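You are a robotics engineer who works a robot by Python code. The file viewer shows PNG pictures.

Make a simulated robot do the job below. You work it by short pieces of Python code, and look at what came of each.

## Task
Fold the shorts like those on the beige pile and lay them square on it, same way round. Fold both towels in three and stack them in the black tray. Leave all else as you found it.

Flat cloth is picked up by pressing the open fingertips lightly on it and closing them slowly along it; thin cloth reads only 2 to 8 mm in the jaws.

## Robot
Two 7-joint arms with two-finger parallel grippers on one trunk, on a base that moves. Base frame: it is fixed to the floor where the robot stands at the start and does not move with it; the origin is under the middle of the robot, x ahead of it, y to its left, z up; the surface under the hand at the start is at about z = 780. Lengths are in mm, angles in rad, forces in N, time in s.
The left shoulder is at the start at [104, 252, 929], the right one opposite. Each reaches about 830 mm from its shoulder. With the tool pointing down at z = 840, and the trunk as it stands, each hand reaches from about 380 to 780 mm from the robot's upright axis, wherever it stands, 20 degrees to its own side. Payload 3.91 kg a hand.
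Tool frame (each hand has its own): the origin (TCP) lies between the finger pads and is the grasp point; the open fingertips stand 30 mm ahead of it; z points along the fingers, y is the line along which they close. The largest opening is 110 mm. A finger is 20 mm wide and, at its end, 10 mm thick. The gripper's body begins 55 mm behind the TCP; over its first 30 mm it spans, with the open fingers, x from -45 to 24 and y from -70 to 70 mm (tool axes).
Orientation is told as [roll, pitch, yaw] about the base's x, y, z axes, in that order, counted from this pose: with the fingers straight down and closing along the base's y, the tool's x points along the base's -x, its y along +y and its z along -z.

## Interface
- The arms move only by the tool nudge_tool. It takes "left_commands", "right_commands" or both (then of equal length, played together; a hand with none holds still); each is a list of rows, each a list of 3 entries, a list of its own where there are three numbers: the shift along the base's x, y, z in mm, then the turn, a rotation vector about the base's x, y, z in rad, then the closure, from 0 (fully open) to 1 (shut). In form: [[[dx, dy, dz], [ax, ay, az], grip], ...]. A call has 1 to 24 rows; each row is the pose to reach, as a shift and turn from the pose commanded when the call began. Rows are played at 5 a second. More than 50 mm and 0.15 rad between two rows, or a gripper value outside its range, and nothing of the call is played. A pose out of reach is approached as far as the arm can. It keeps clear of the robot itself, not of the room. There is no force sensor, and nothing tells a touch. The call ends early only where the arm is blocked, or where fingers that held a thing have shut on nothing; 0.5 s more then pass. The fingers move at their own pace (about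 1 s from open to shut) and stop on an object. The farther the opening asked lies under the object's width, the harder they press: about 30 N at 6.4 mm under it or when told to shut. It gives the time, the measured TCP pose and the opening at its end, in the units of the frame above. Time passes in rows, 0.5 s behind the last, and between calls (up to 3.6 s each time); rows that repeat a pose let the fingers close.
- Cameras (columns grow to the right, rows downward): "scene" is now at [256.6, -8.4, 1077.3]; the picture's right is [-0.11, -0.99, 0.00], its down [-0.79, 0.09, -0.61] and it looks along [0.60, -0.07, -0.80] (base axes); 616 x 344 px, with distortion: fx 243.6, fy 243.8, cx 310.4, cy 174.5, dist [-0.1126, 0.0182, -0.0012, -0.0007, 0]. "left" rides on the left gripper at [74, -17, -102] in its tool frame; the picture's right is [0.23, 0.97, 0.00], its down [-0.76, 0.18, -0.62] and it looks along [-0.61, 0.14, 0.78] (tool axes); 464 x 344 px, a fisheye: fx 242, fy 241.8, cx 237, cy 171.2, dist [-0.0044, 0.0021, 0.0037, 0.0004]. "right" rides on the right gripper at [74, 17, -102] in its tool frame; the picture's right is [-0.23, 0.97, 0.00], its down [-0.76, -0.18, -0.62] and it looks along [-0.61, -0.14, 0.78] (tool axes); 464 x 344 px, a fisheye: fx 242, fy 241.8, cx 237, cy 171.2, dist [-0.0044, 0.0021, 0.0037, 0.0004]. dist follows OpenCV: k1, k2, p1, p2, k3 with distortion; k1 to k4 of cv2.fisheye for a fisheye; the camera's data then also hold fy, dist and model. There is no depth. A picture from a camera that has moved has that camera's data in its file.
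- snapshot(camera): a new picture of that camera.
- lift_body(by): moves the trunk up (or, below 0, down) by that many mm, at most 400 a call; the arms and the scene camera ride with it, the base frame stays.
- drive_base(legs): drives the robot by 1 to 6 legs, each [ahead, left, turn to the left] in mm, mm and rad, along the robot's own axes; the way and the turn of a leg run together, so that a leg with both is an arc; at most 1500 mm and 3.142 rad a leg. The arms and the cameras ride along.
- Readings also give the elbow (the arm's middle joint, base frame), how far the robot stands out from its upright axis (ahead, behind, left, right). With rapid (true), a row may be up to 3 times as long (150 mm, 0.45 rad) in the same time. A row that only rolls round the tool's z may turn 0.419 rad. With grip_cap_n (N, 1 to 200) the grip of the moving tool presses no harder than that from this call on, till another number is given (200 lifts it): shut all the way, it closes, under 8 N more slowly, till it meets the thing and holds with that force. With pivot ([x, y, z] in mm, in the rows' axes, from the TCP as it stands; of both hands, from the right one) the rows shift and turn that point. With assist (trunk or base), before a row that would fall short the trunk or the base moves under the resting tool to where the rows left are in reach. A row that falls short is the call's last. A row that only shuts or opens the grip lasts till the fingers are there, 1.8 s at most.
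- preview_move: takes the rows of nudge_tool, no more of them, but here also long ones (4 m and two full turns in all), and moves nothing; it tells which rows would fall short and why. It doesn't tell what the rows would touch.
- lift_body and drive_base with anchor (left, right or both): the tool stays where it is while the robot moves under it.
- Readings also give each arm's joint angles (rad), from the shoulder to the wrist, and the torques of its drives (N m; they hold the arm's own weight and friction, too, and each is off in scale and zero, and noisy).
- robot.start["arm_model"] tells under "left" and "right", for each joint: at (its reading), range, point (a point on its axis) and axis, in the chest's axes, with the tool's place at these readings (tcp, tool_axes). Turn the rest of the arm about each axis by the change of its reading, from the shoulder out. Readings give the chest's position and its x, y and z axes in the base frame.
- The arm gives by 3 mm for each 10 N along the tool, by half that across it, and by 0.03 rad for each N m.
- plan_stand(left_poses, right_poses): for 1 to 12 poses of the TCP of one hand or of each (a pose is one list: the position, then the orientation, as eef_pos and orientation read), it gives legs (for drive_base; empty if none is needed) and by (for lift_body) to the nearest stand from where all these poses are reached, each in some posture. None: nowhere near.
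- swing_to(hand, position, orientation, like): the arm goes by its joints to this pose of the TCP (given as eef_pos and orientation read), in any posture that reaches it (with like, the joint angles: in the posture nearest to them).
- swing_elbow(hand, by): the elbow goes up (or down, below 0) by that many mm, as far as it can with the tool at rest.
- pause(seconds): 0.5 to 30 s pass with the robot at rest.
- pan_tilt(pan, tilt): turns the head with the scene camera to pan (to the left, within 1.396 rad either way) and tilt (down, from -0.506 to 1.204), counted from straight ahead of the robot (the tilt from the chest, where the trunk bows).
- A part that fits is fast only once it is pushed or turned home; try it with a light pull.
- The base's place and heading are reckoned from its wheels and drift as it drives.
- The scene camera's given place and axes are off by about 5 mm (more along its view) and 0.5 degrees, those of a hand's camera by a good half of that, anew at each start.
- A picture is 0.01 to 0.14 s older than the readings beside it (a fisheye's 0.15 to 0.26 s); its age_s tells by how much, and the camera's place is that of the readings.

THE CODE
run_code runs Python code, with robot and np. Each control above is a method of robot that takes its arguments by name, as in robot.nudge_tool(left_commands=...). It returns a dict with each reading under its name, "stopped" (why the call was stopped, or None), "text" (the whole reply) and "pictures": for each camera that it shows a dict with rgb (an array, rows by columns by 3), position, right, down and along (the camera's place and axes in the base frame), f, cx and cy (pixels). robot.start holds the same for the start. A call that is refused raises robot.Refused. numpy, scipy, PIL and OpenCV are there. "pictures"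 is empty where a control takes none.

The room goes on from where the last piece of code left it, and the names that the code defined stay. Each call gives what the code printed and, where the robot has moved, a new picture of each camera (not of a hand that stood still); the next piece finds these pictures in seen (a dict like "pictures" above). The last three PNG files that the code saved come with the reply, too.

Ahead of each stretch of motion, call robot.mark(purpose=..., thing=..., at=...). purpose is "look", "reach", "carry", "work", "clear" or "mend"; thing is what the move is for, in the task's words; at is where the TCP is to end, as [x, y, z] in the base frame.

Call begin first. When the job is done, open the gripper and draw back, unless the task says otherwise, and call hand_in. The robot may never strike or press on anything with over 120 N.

Request:
begin()

```text
The code runs in /workdir/runs/start0.
clock: 0.0
left_eef_pos: [628.4, 251.3, 926.4]
left_orientation: [0.002, 0.009, -0.004]
left_gripper_width: 110.0
left_joint angles: [2.714, 0.576, -1.768, 1.227, 1.911, -1.756, 0.641]
left_joint torques: [21.06, -0.89, 6.65, -1.42, 0.22, -0.04, -0.07]
left_elbow: [371.9, 409.0, 1052.0]
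right_eef_pos: [486.7, -66.5, 963.7]
right_orientation: [0.004, -0.003, -0.005]
right_gripper_width: 110.0
right_joint angles: [2.707, 0.384, -1.456, 1.644, -1.131, 1.801, -1.799]
right_joint torques: [17.26, 0.61, 7.12, -2.79, 0.15, 0.05, -0.03]
right_elbow: [392.1, -348.9, 1070.0]
trunk travel left (down, up): [-189.0, 325.0]
robot x, y, heading: [0.7, 0.3, 0.003]
stands out: [680.0, 320.0, 480.0, 410.0]
chest position: [89.0, 0.1, 941.6]
chest axes: [[0.7704, 0.0, -0.6376], [0.0, 1.0, 0.0], [0.6376, 0.0, 0.7704]]
head pan, tilt: [-0.11, 0.922]
at 0 s; pictures: scene, right, left
```

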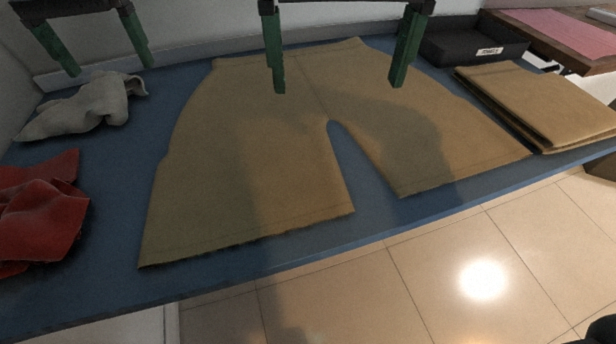

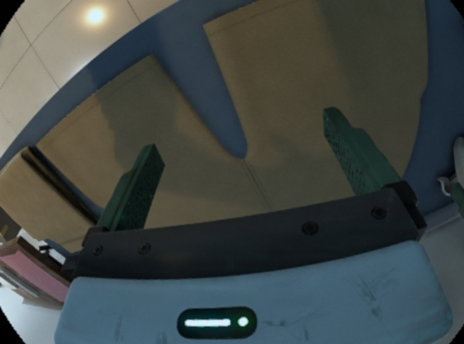

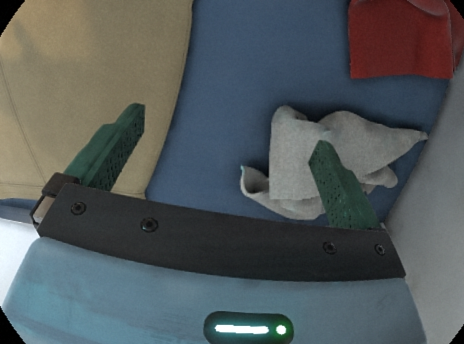

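```python
import cv2, json
from PIL import Image
s=robot.start
print(s.keys())
for k,v in s['pictures'].items():
    print(k,{a:(b if a!='rgb' else b.shape) for a,b in v.items()})
print(s['text'])
print(s['arm_model'])
im=s['pictures']['scene']['rgb']
Image.fromarray(im).resize((616*3,344*3),Image.LANCZOS).save('scene0.png')
```

```text
dict_keys(['stopped', 'text', 'clock', 'left_eef_pos', 'left_orientation', 'left_gripper_width', 'left_joint angles', 'left_joint torques', 'left_elbow', 'right_eef_pos', 'right_orientation', 'right_gripper_width', 'right_joint angles', 'right_joint torques', 'right_elbow', 'trunk travel left (down, up)', 'robot x, y, heading', 'stands out', 'chest position', 'chest axes', 'head pan, tilt', 'pictures', 'arm_model'])
scene {'position': array([ 256.6,   -8.4, 1077.3]), 'right': array([-0.1102, -0.9939,  0.    ]), 'down': array([-0.7912,  0.0877, -0.6053]), 'along': array([ 0.6016, -0.0667, -0.796 ]), 'f': 243.6, 'cx': 310.4, 'cy': 174.5, 'fy': 243.8, 'dist': array([-0.1126,  0.0182, -0.0012, -0.0007,  0.    ]), 'model': 'radial', 'age_s': 0.03, 'rgb': (344, 616, 3)}
right {'position': array([ 413.1,  -49.1, 1066.3]), 'right': array([0.2322, 0.9727, 0.0032]), 'down': array([ 0.7579, -0.183 ,  0.6261]), 'along': array([ 0.6095, -0.1429, -0.7797]), 'f': 242.0, 'cx': 237.0, 'cy': 171.2, 'fy': 241.8, 'dist': array([-0.0044,  0.0021,  0.0037,  0.0004]), 'model': 'fisheye', 'age_s': 0.221, 'rgb': (344, 464, 3)}
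left {'position': array([ 555.2,  234.1, 1029.4]), 'right': array([-0.2232,  0.9748,  0.0014]), 'down': array([0.7668, 0.1747, 0.6177]), 'along': array([ 0.6019,  0.1389, -0.7865]), 'f': 242.0, 'cx': 237.0, 'cy': 171.2, 'fy': 241.8, 'dist': array([-0.0044,  0.0021,  0.0037,  0.0004]), 'model': 'fisheye', 'age_s': 0.237, 'rgb': (344, 464, 3)}
clock: 0.0
left_eef_pos: [628.4, 251.3, 926.4]
left_orientation: [0.002, 0.009, -0.004]
left_gripper_width: 110.0
left_joint angles: [2.714, 0.576, -1.768, 1.227, 1.911, -1.756, 0.641]
left_joint torques: [21.06, -0.89, 6.65, -1.42, 0.22, -0.04, -0.07]
left_elbow: [371.9, 409.0, 1052.0]
right_eef_pos: [486.7, -66.5, 963.7]
right_orientation: [0.004, -0.003, -0.005]
right_gripper_width: 110.0
right_joint angles: [2.707, 0.384, -1.456, 1.644, -1.131, 1.801, -1.799]
right_joint torques: [17.26, 0.61, 7.12, -2.79, 0.15, 0.05, -0.03]
right_elbow: [392.1, -348.9, 1070.0]
trunk travel left (down, up): [-189.0, 325.0]
robot x, y, heading: [0.7, 0.3, 0.003]
stands out: [680.0, 320.0, 480.0, 410.0]
chest position: [89.0, 0.1, 941.6]
chest axes: [[0.7704, 0.0, -0.6376], [0.0, 1.0, 0.0], [0.6376, 0.0, 0.7704]]
head pan, tilt: [-0.11, 0.922]
{'left': {'at': [2.71346, 0.57631, -1.76784, 1.22714, 1.91114, -1.75563, 0.64001], 'range': [[-1.15192, 2.96706], [-0.40143, 2.56563], [-2.56563, 2.56563], [0.03491, 2.51327], [-2.86234, 2.86234], [-2.00713, 2.00713], [-3.00197, 3.00197]], 'point': [[20.0, 182.0, 0.0], [20.0, 252.0, 0.0], [54.8, 306.4, 76.2], [147.9, 408.7, 266.0], [202.2, 374.3, 346.2], [305.4, 250.9, 479.5], [340.1, 251.0, 436.8]], 'axis': [[0.0, -1.0, 0.0], [-0.9097, 0.0, 0.4152], [-0.3481, -0.5449, -0.7628], [0.8478, 0.1642, -0.5042], [-0.4939, 0.5907, -0.6381], [-0.465, -0.7995, -0.3802], [-0.6315, -0.0014, 0.7754]], 'slides': [False, False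, False, False, False, False, False], 'tcp': [425.4, 251.2, 332.2], 'tool_axes': [[-0.7754, 0.0044, -0.6315], [0.0025, 1.0, 0.0039], [0.6315, 0.0014, -0.7754]]}, 'right': {'at': [2.70701, 0.38327, -1.45613, 1.64393, -1.1301, 1.8017, -1.79856], 'range': [[-1.15192, 2.96706], [-0.40143, 2.56563], [-2.56563, 2.56563], [0.03491, 2.51327], [-2.86234, 2.86234], [-2.00713, 2.00713], [-3.00197, 3.00197]], 'point': [[20.0, -182.0, 0.0], [20.0, -252.0, 0.0], [59.0, -289.3, 84.0], [151.5, -348.8, 291.5], [165.7, -265.0, 349.2], [170.7, -67.3, 416.6], [205.9, -67.1, 374.4]], 'axis': [[0.0, -1.0, 0.0], [0.907, 0.0, -0.421], [0.3905, -0.3739, 0.8412], [-0.9191, -0.1061, 0.3795], [0.0239, 0.9462, 0.3226], [-0.7478, 0.2311, -0.6225], [0.6405, 0.0038, -0.768]], 'slides': [False, False, False, False, False, False, False], 'tcp': [292.4, -66.6, 270.7], 'tool_axes': [[-0.768, 0.0054, -0.6404], [0.0017, 1.0, 0.0063], [0.6405, 0.0038, -0.768]]}}
at 0 s; pictures: scene0.png
```

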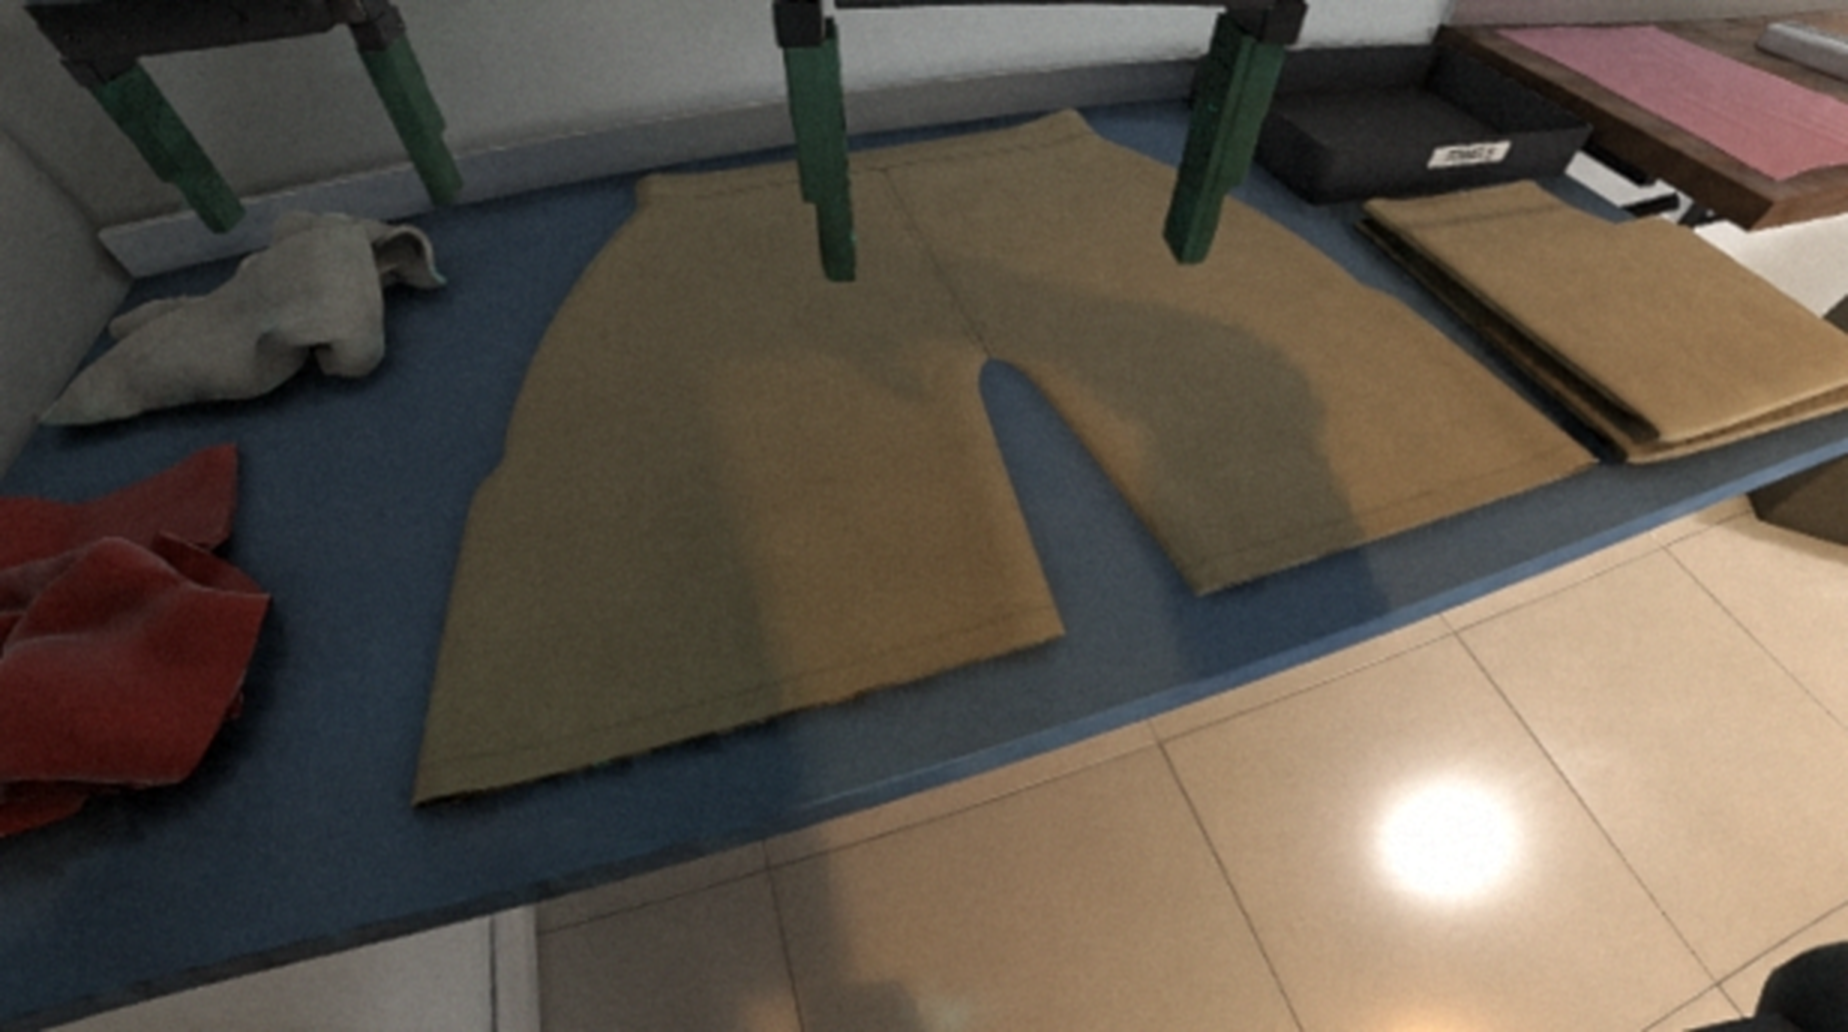

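```python
from PIL import ImageDraw
from scipy.spatial.transform import Rotation as Rot
def proj(c,P):
    P=np.asarray(P,float); d=P-c['position']
    X=d@c['right'];Y=d@c['down'];Z=d@c['along']
    k=c['dist']
    if c['model']=='fisheye':
        r=np.hypot(X,Y); th=np.arctan2(r,Z)
        thd=th*(1+k[0]*th**2+k[1]*th**4+k[2]*th**6+k[3]*th**8)
        sc=thd/np.maximum(r,1e-9)
        u=X*sc;v=Y*sc; ok=th<1.35
    else:
        Zs=np.maximum(Z,1e-6)
        x=X/Zs;y=Y/Zs;r2=x*x+y*y
        g=1+k[0]*r2+k[1]*r2**2+k[4]*r2**3
        u=x*g+2*k[2]*x*y+k[3]*(r2+2*x*x); v=y*g+k[2]*(r2+2*y*y)+2*k[3]*x*y
        ok=(Z>0)&(r2<6)
    return np.stack([u*c['f']+c['cx'],v*c['fy']+c['cy']],-1),ok
def ray(c,uv):
    K=np.array([[c['f'],0,c['cx']],[0,c['fy'],c['cy']],[0,0,1.]])
    p=np.array(uv,float).reshape(-1,1,2)
    if c['model']=='fisheye':
        q=cv2.fisheye.undistortPoints(p,K,np.array(c['dist'])).reshape(-1,2)
    else:
        q=cv2.undistortPointsIter(p,K,np.array(c['dist']),None,None,(cv2.TERM_CRITERIA_COUNT,100,1e-9)).reshape(-1,2)
    d=q[:,:1]*c['right']+q[:,1:]*c['down']+c['along']
    return d/np.linalg.norm(d,axis=1,keepdims=True)
def onz(c,uv,z=780):
    d=ray(c,uv); t=(z-c['position'][2])/d[:,2]
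    return c['position']+d*t[:,None]
def tri(obs):
    A=np.zeros((3,3));b=np.zeros(3)
    for c,uv in obs:
        d=ray(c,uv)[0];M=np.eye(3)-np.outer(d,d);A+=M;b+=M@c['position']
    P=np.linalg.solve(A,b)
    return P,[np.round(proj(c,P)[0]-np.array(uv),1).tolist() for c,uv in obs]
def ortho(c,xr=(200,900),yr=(-750,600),z=780,sc=1.2,name=None,grid=50,gain=1.0,pts=None):
    xs=np.arange(xr[1],xr[0],-1/sc);ys=np.arange(yr[1],yr[0],-1/sc)
    Y,X=np.meshgrid(ys,xs)
    uv,ok=proj(c,np.stack([X,Y,np.full_like(X,z)],-1))
    uv[~ok]=-100
    o=cv2.remap(c['rgb'],uv[...,0].astype(np.float32),uv[...,1].astype(np.float32),cv2.INTER_CUBIC)
    o=np.clip(255*(o/255.)**(1/gain),0,255).astype(np.uint8)
    if name:
        I=Image.fromarray(o);D=ImageDraw.Draw(I,'RGBA')
        if grid:
            for x in range(int(np.ceil(xr[0]/grid)*grid),int(xr[1]),grid):
                r=(xr[1]-x)*sc;D.line([(0,r),(o.shape[1],r)],fill=(255,255,255,60));D.text((2,r-10),str(x),fill=(255,255,0,255))
            for y in range(int(np.ceil(yr[0]/grid)*grid),int(yr[1]),grid):
                r=(yr[1]-y)*sc;D.line([(r,0),(r,o.shape[0])],fill=(255,255,255,60));D.text((r+2,2),str(y),fill=(255,255,0,255))
        if pts is not None:
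            for p in pts:
                r=(xr[1]-p[0])*sc;q=(yr[1]-p[1])*sc
                D.ellipse([q-3,r-3,q+3,r+3],outline=(0,255,0,255))
        I.save(name)
    return o
def zoom(c,box=None,k=3,name='z.png',gain=1.0):
    im=c['rgb']
    if box is None: box=(0,0,im.shape[1],im.shape[0])
    o=im[box[1]:box[3],box[0]:box[2]]
    o=np.clip(255*(o/255.)**(1/gain),0,255).astype(np.uint8)
    I=Image.fromarray(o).resize((o.shape[1]*k,o.shape[0]*k),Image.BICUBIC)
    D=ImageDraw.Draw(I,'RGBA')
    st=20 if (box[2]-box[0])<320 else 50
    for u in range((box[0]//st+1)*st,box[2],st):
        x=(u-box[0]+.5)*k;D.line([(x,0),(x,8)],fill=(255,255,0,255));D.text((x+2,8),str(u),fill=(255,255,0,255))
    for v in range((box[1]//st+1)*st,box[3],st):
        y=(v-box[1]+.5)*k;D.line([(0,y),(8,y)],fill=(255,255,0,255));D.text((10,y-5),str(v),fill=(255,255,0,255))
    I.save(name)
P0=s['pictures']
ortho(P0['scene'],name='o_scene.png',gain=1.3)
ortho(P0['right'],name='o_right.png',gain=1.3)
ortho(P0['left'],name='o_left.png',gain=1.3)
```

```text
at 0 s; pictures: o_scene.png, o_right.png, o_left.png
```

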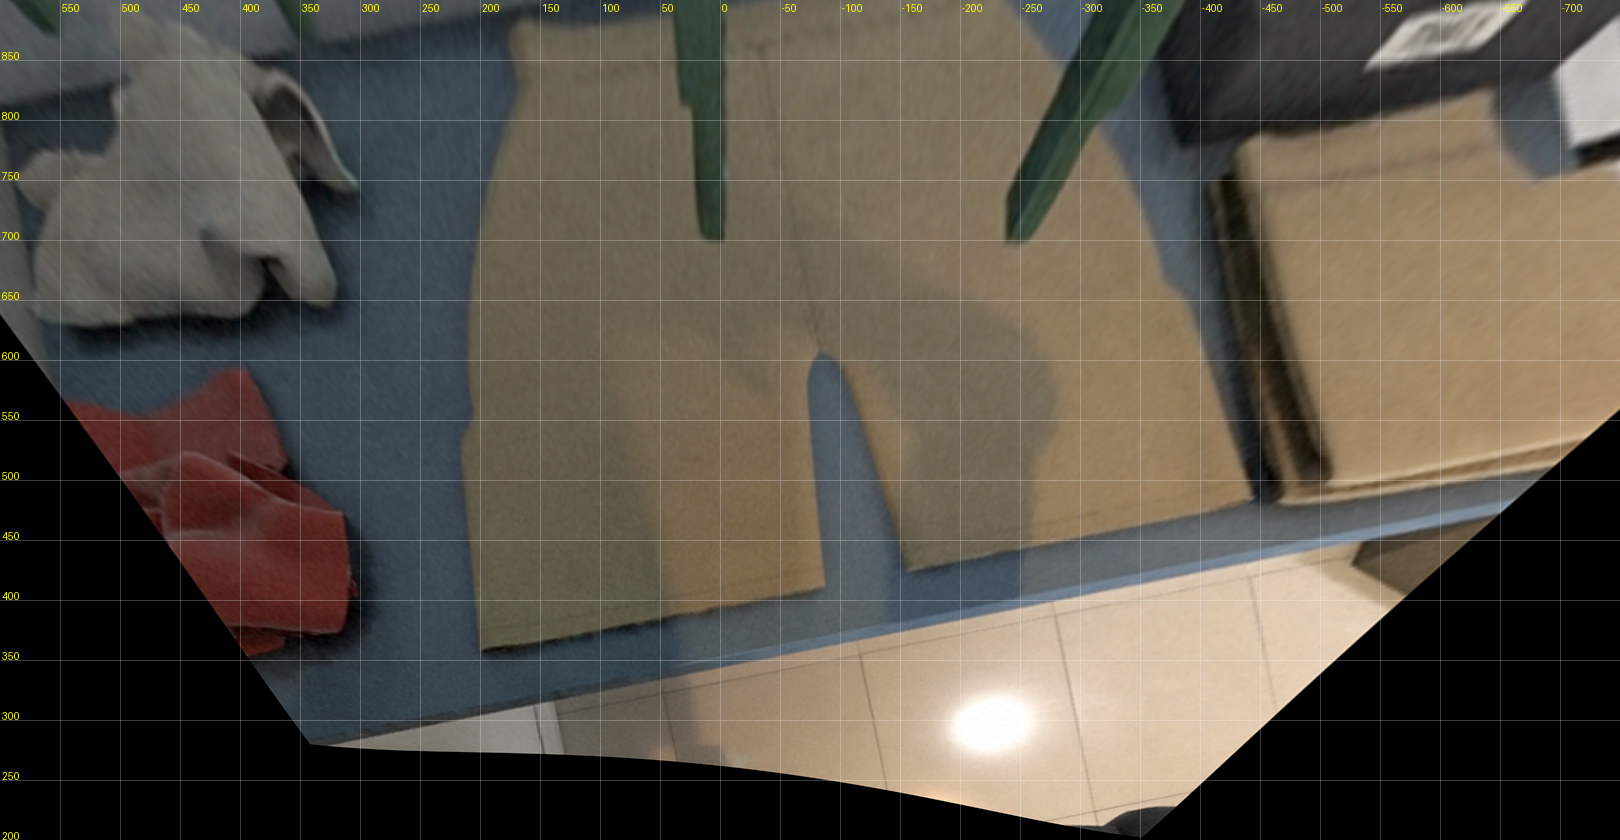

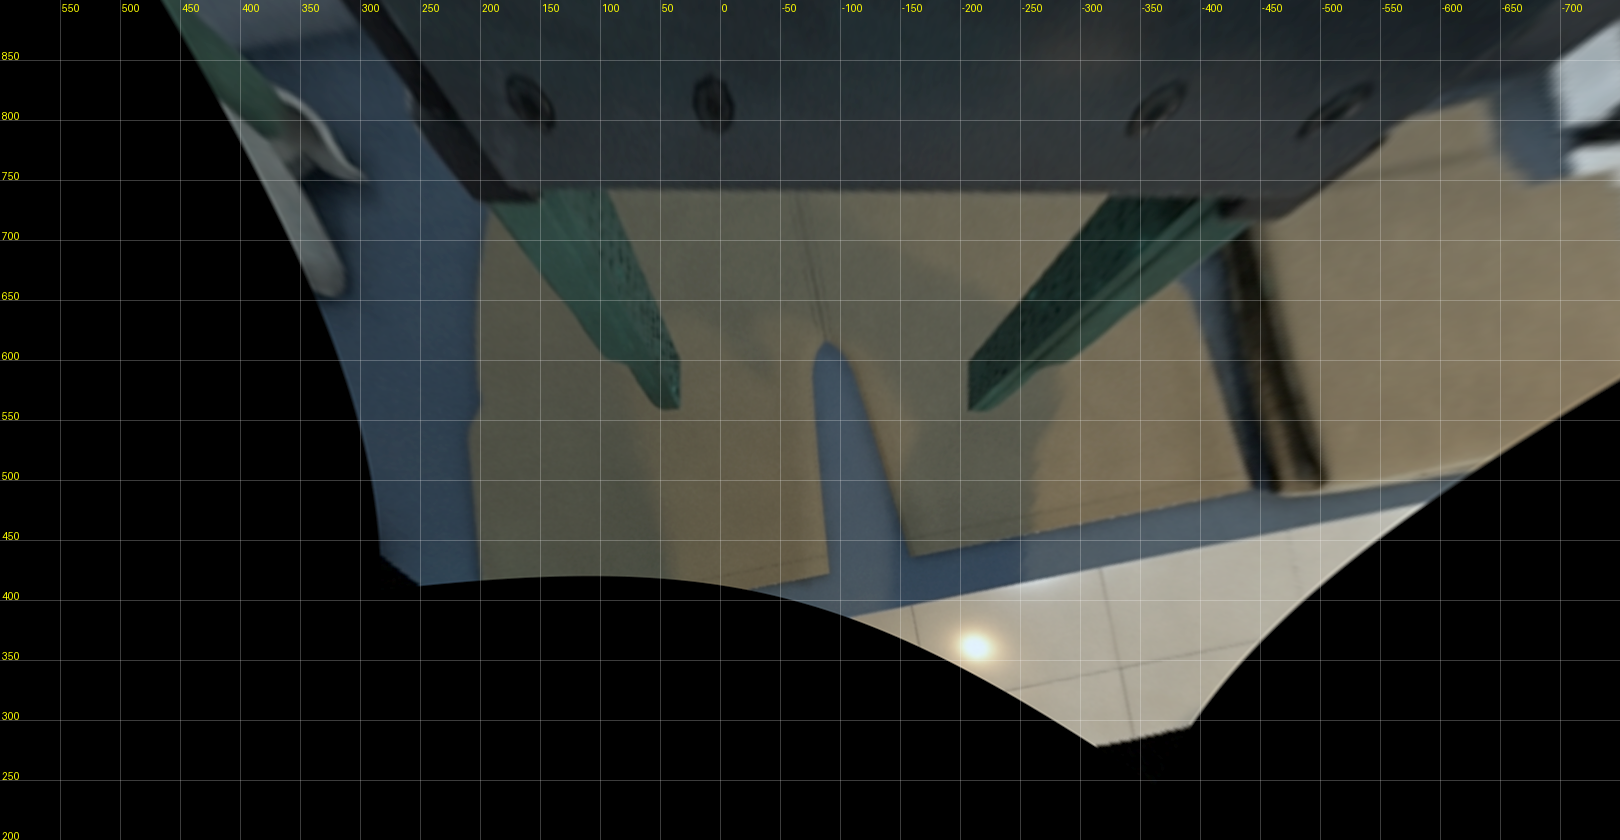

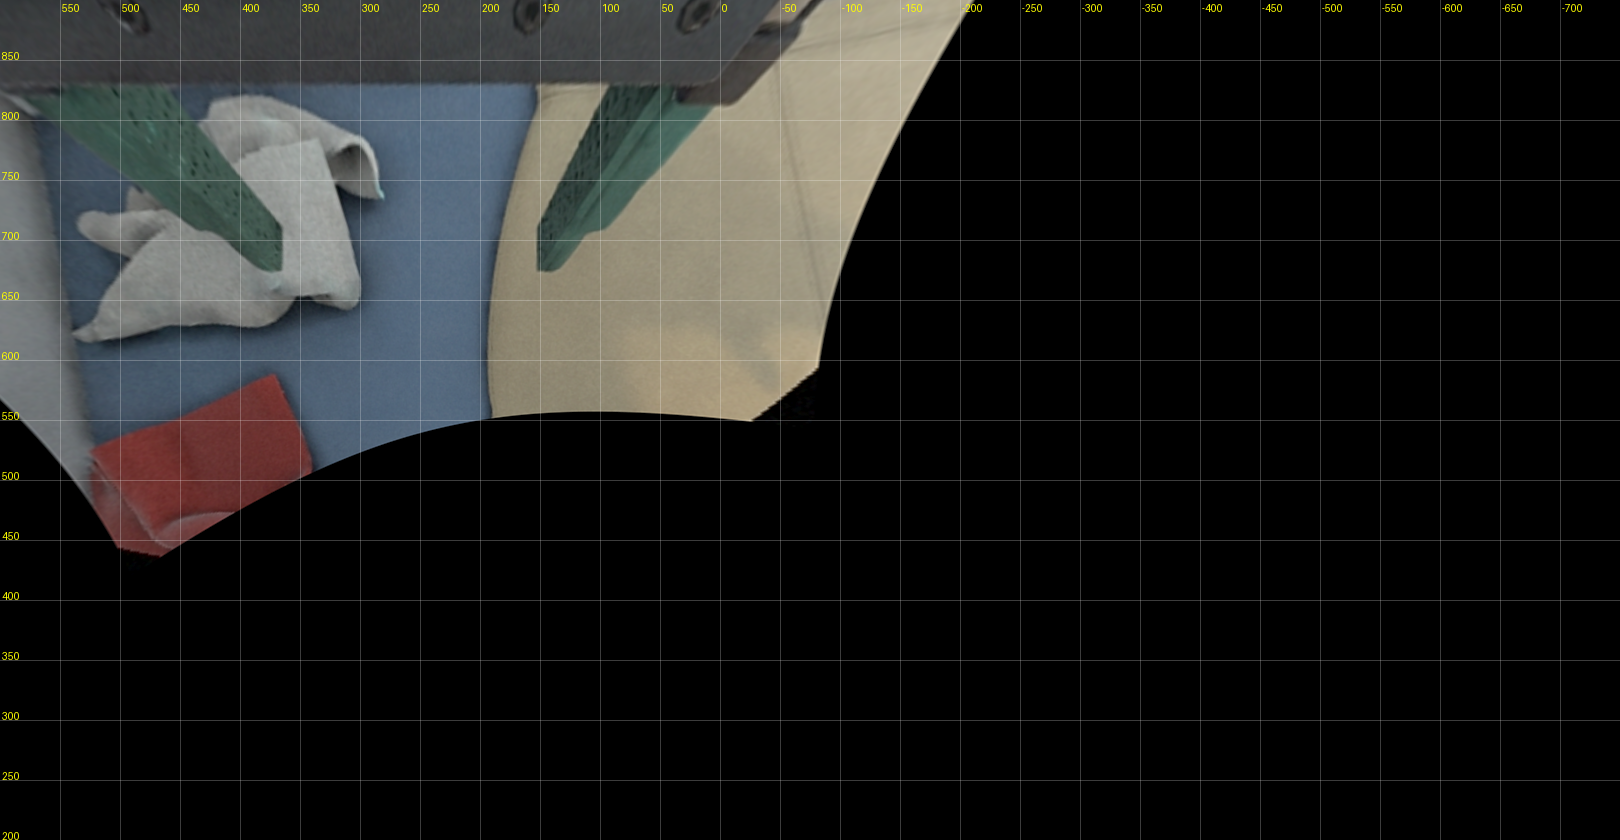

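```python
robot.mark(purpose="look",thing="beige pile and black tray",at=[486.7,-66.5,963.7])
r=robot.pan_tilt(pan=-0.85,tilt=0.62)
print(r['text'])
c=robot.snapshot(camera='scene')['pictures']['scene']; P1=c
zoom(c,name='z.png',gain=1.2)
ortho(c,xr=(350,1150),yr=(-1000,0),name='o_scene.png',gain=1.3,sc=1.4)
```

```text
clock: 1.5
left_eef_pos: [628.4, 251.3, 926.4]
left_orientation: [0.002, 0.009, -0.004]
left_gripper_width: 110.0
left_joint angles: [2.714, 0.576, -1.768, 1.227, 1.911, -1.756, 0.641]
left_joint torques: [21.11, -0.48, 6.86, -1.67, 0.17, 0.0, 0.0]
left_elbow: [371.9, 409.0, 1052.0]
right_eef_pos: [486.7, -66.5, 963.7]
right_orientation: [0.004, -0.003, -0.005]
right_gripper_width: 110.0
right_joint angles: [2.707, 0.384, -1.456, 1.644, -1.131, 1.801, -1.799]
right_joint torques: [17.21, 0.75, 7.11, -2.96, 0.1, 0.08, -0.09]
right_elbow: [392.1, -348.9, 1070.0]
trunk travel left (down, up): [-189.0, 325.0]
robot x, y, heading: [0.7, 0.3, 0.003]
stands out: [680.0, 320.0, 480.0, 410.0]
chest position: [89.0, 0.1, 941.6]
chest axes: [[0.7704, 0.0, -0.6376], [0.0, 1.0, 0.0], [0.6376, 0.0, 0.7704]]
head pan, tilt: [-0.852, 0.62]
at 1 s; pictures: scene, z.png, o_scene.png
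```

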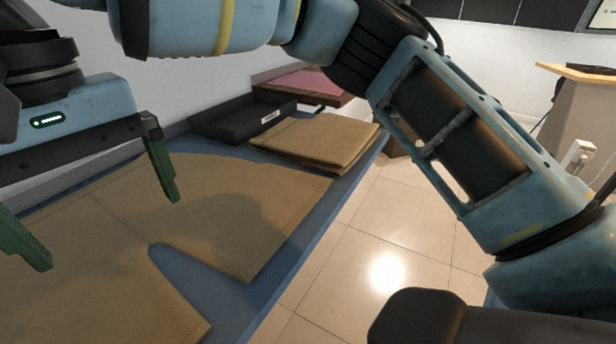

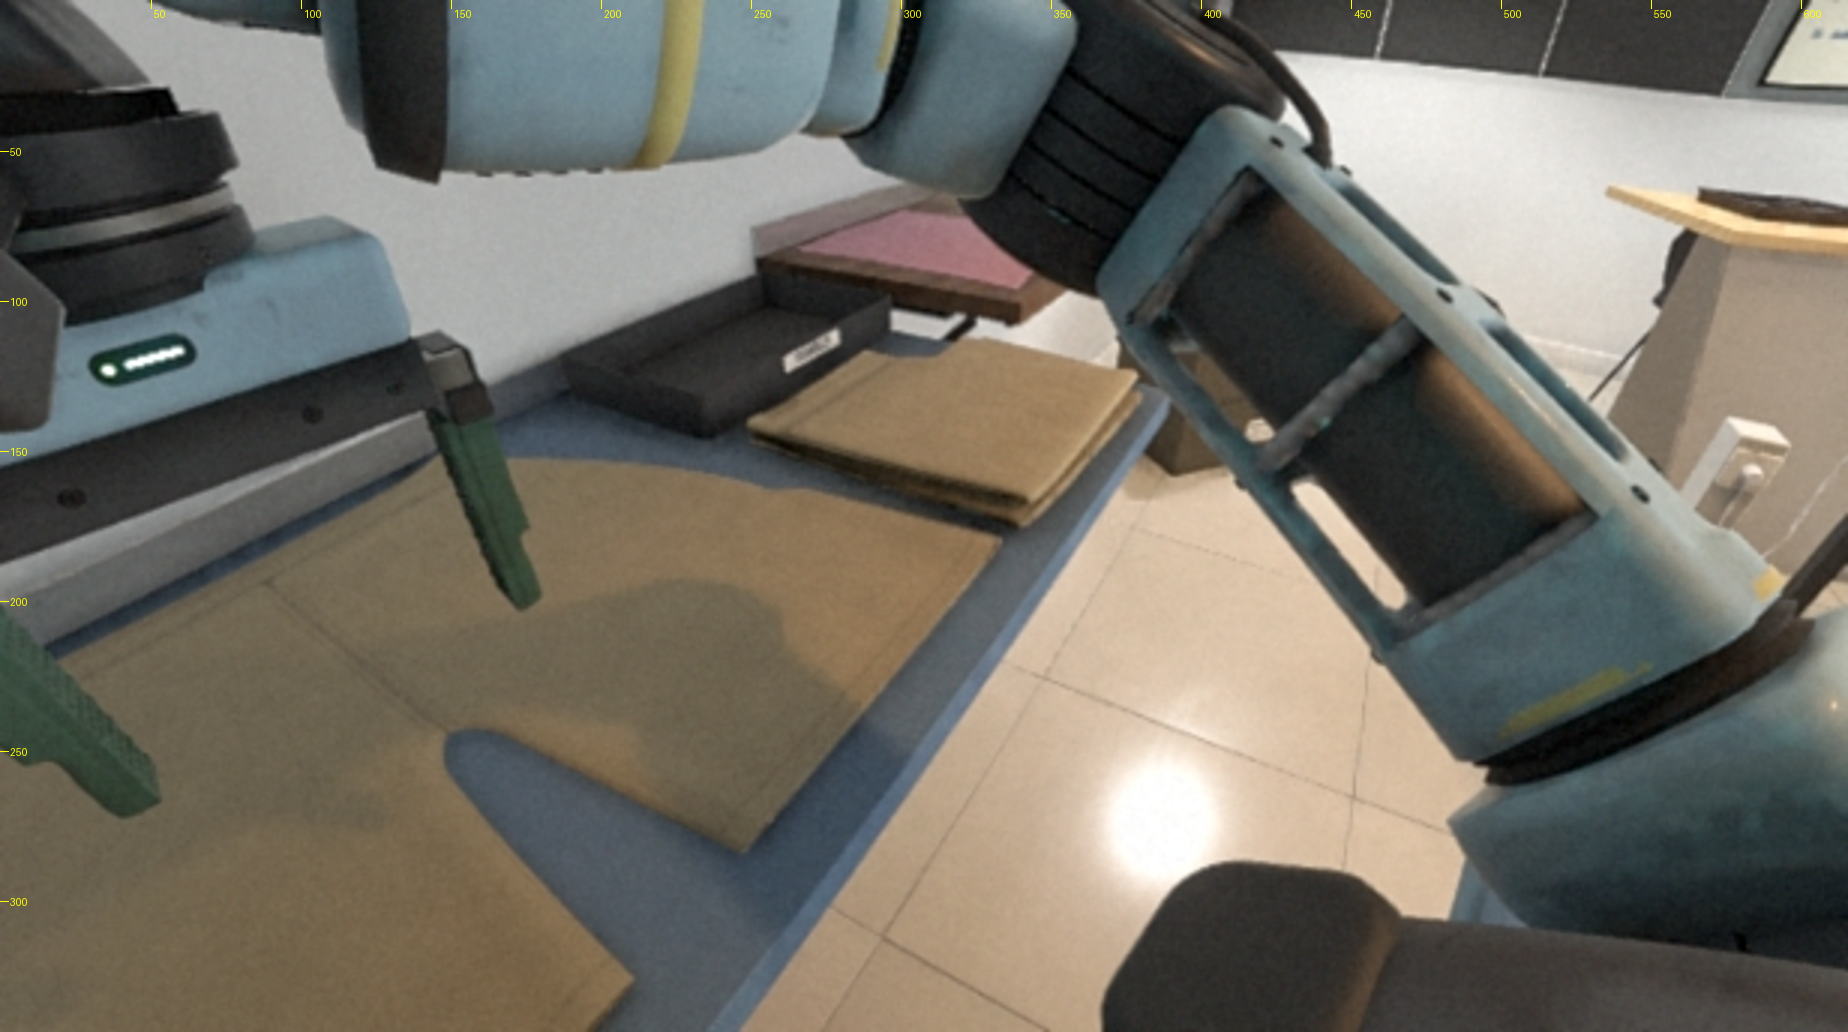

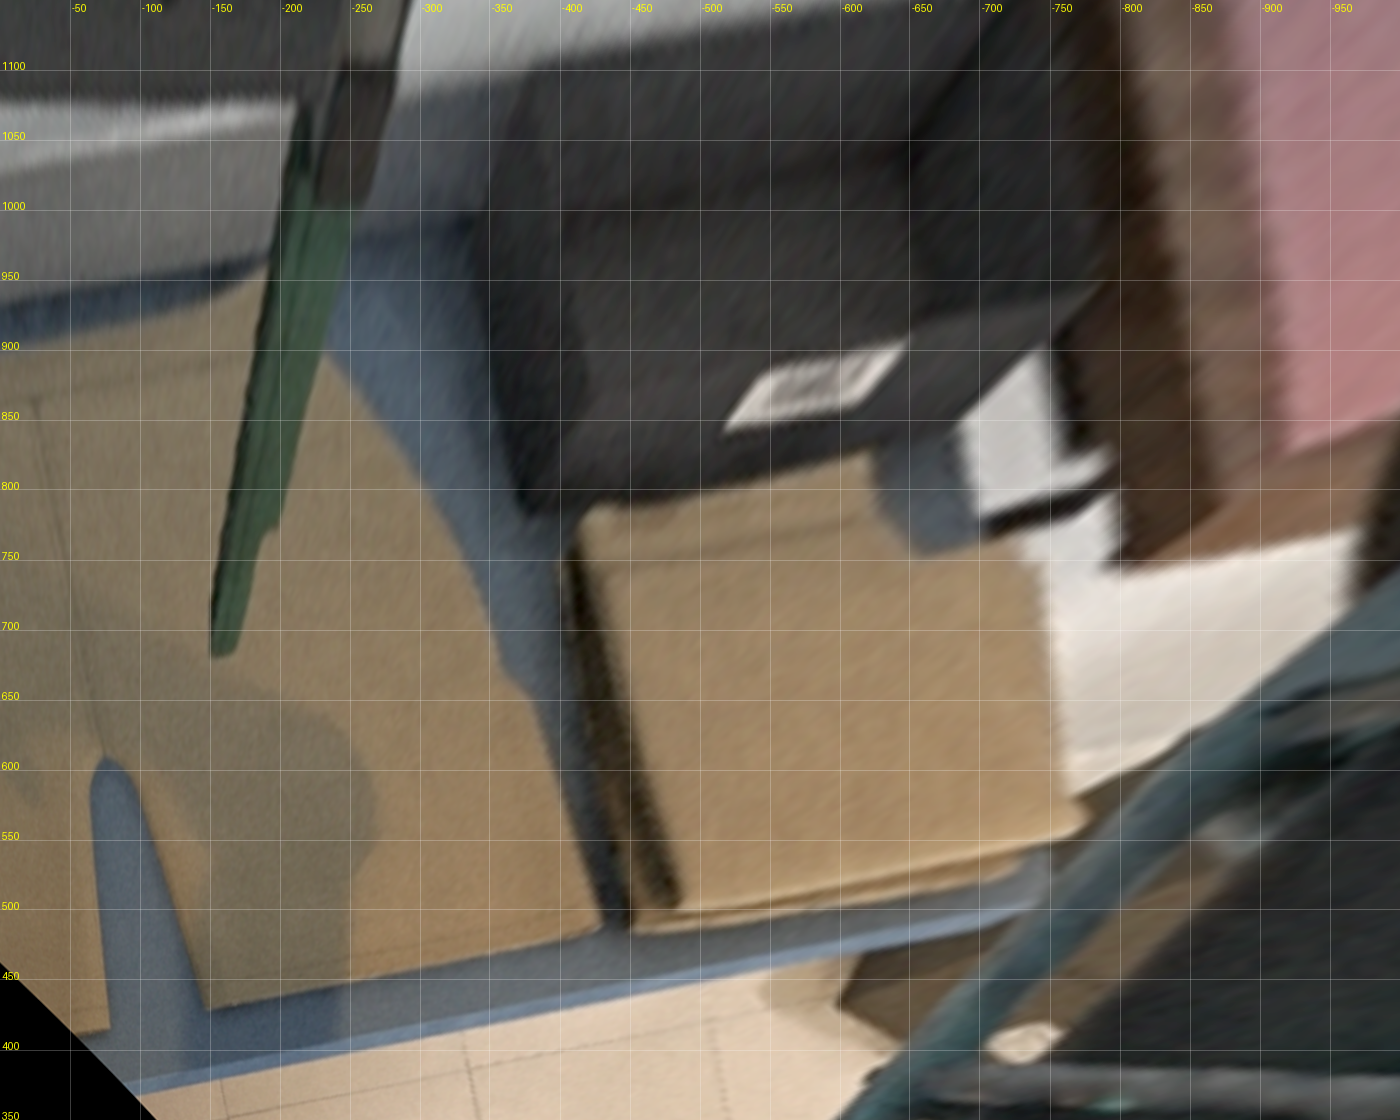

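```python
def avg(cam,n=6):
    cs=[robot.snapshot(camera=cam)['pictures'][cam] for i in range(n)]
    c=dict(cs[-1]); c['rgb']=np.mean([x['rgb'].astype(float) for x in cs],0).round().astype(np.uint8)
    return c
P1=avg('scene',8)
zoom(P1,(230,90,400,190),k=10,name='z1.png',gain=1.3)
zoom(P0['scene'],(430,40,616,170),k=9,name='z2.png',gain=1.3)
R1=avg('right',8)
zoom(R1,(0,120,140,280),k=8,name='z3.png',gain=1.5)
```

```text
at 1 s; pictures: z1.png, z2.png, z3.png
```

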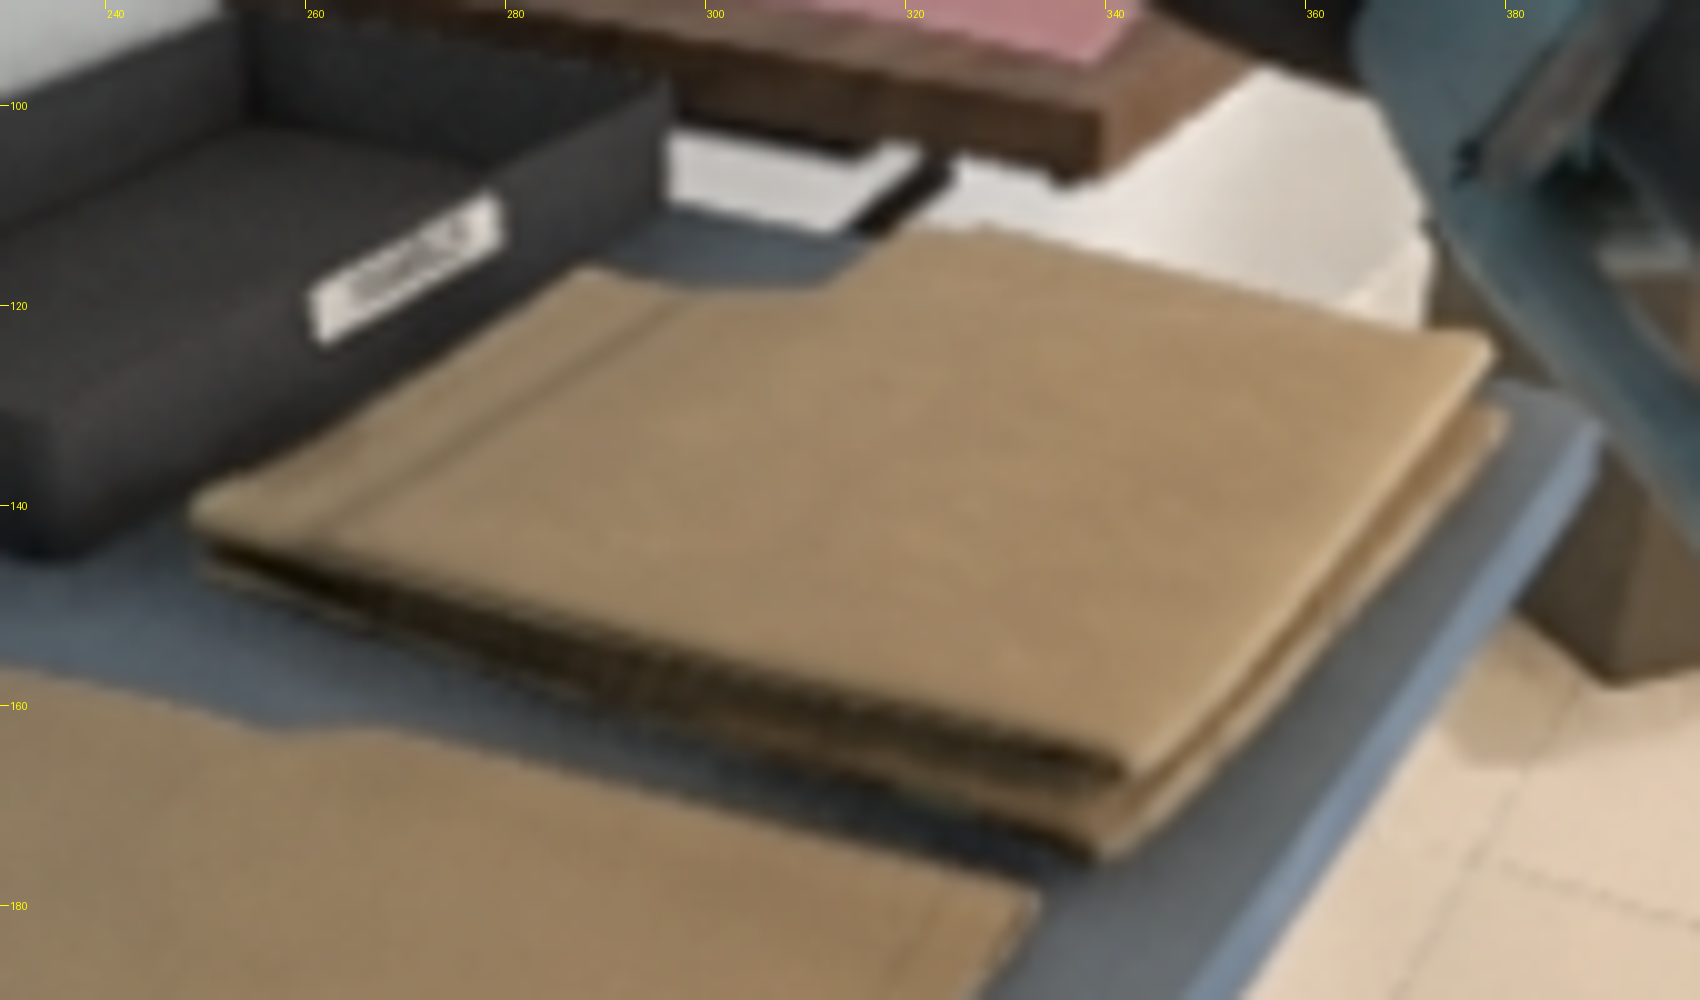

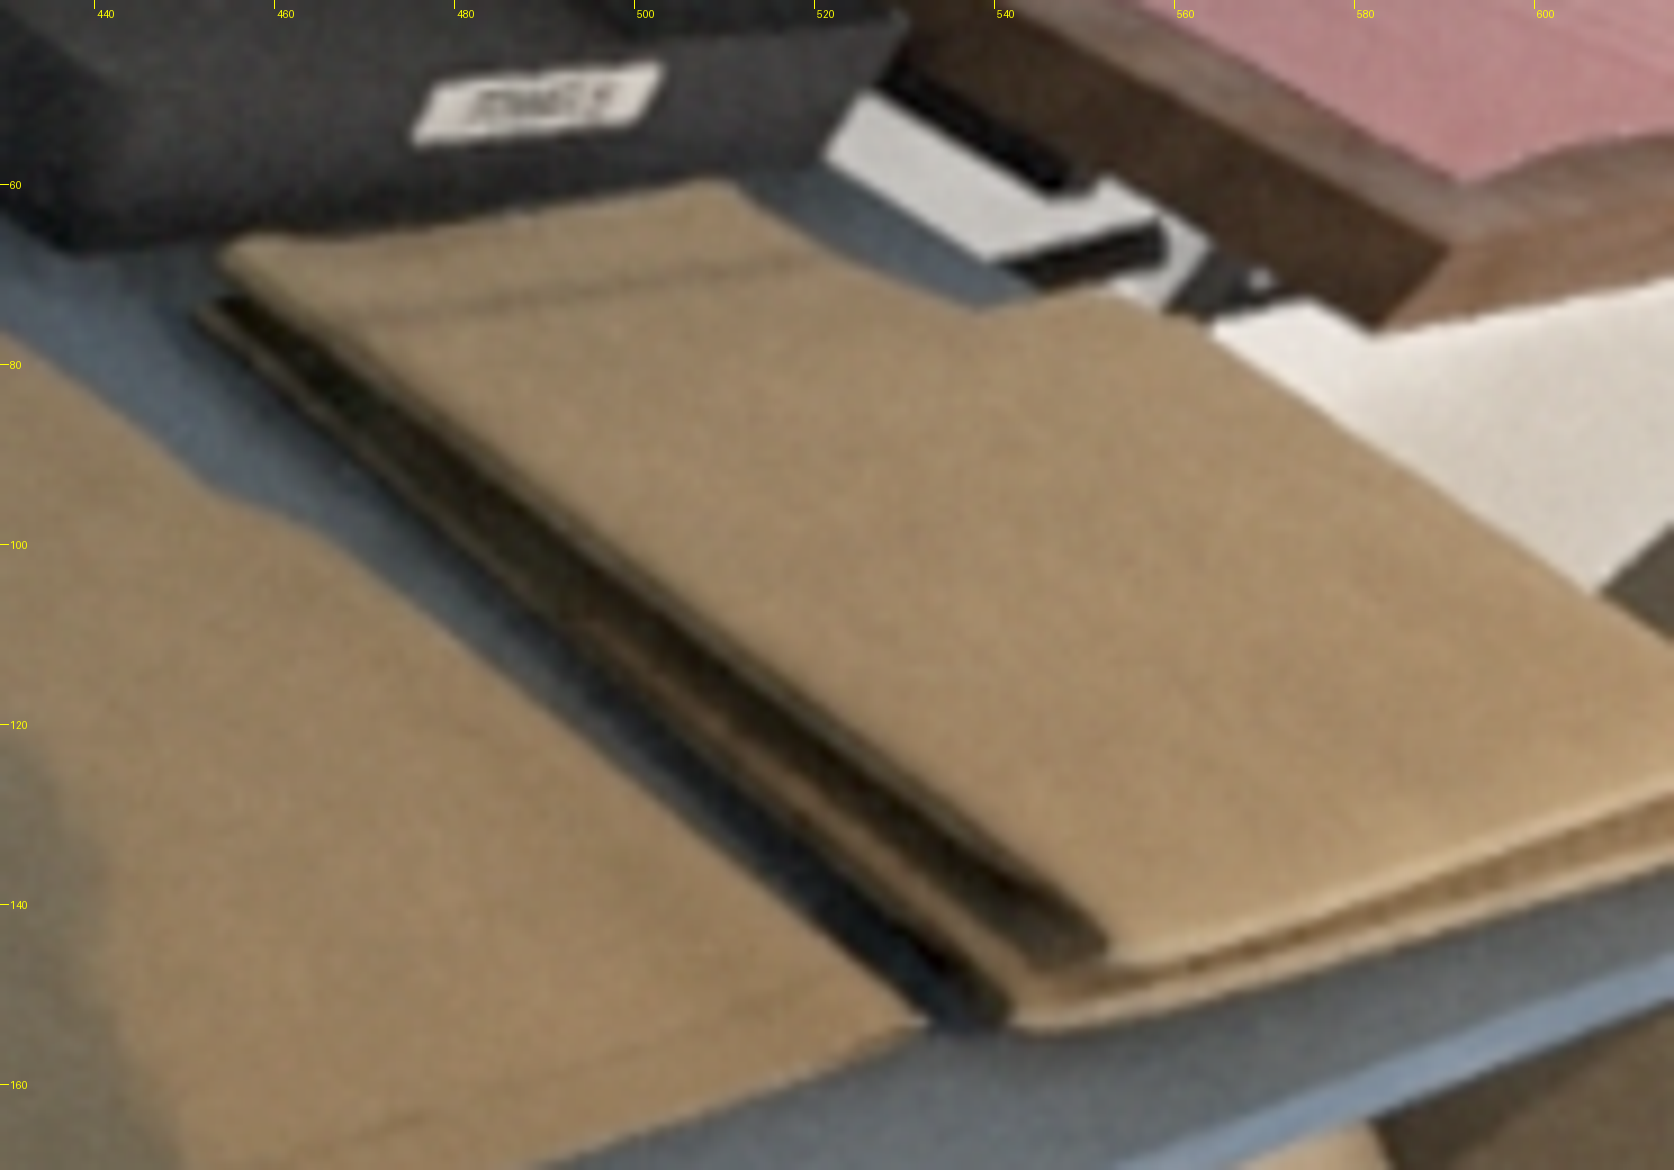

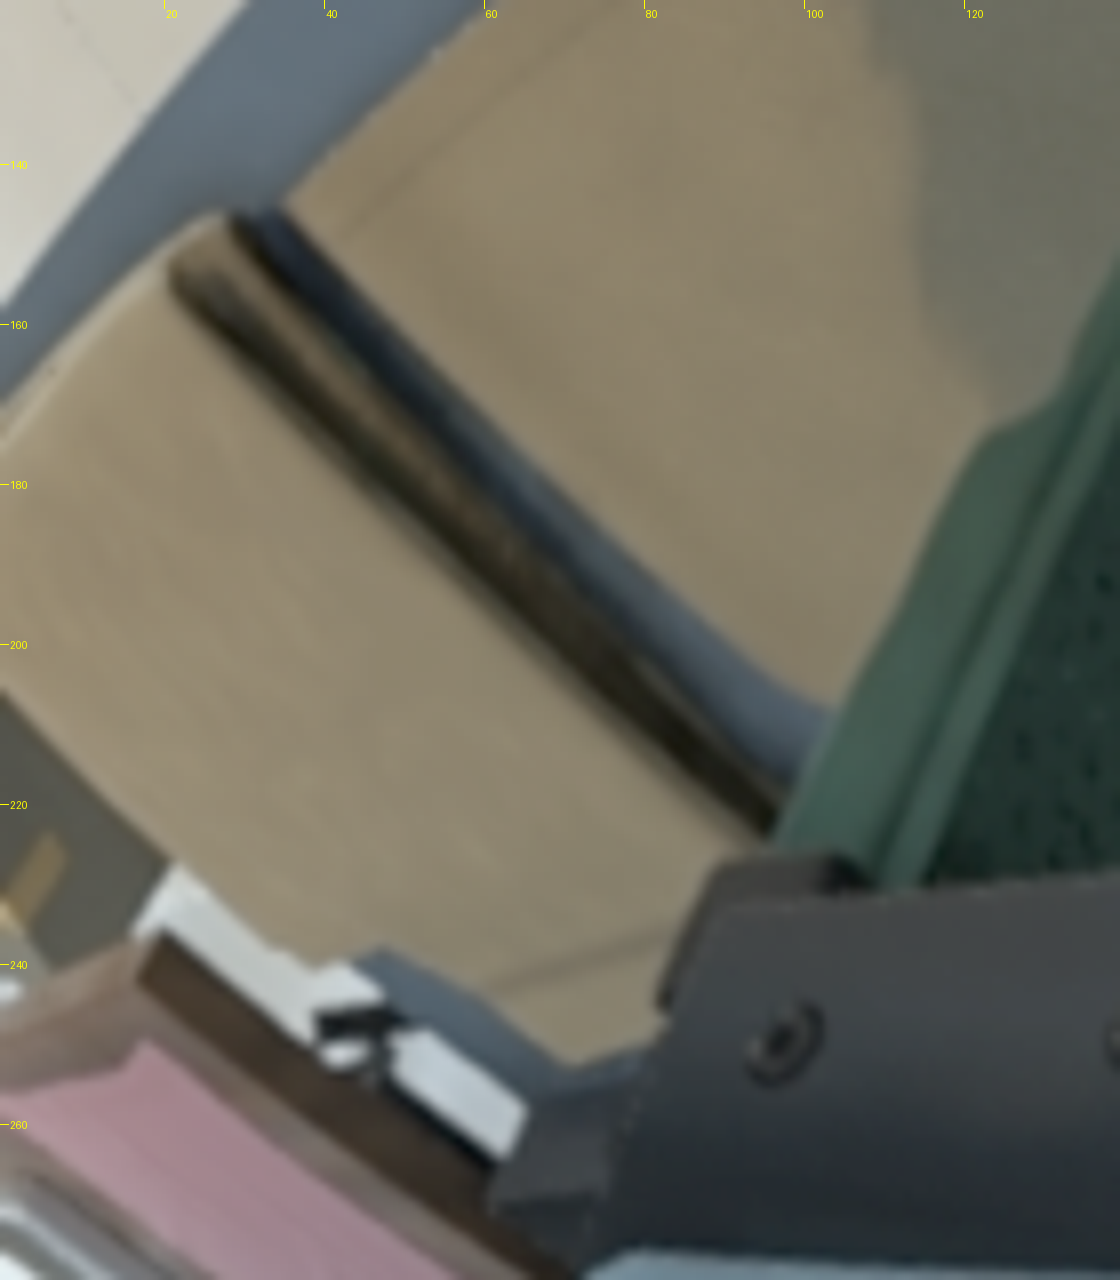

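```python
robot.mark(purpose="look",thing="room at the table edge, towels",at=[486.7,-66.5,963.7])
r=robot.pan_tilt(pan=0.3,tilt=1.2)
P2=avg('scene',4)
zoom(P2,name='z.png',gain=1.4)
ortho(P2,xr=(50,950),yr=(-500,700),name='o_scene.png',gain=1.3,sc=1.3)
```

```text
at 3 s; pictures: scene, z.png, o_scene.png
```

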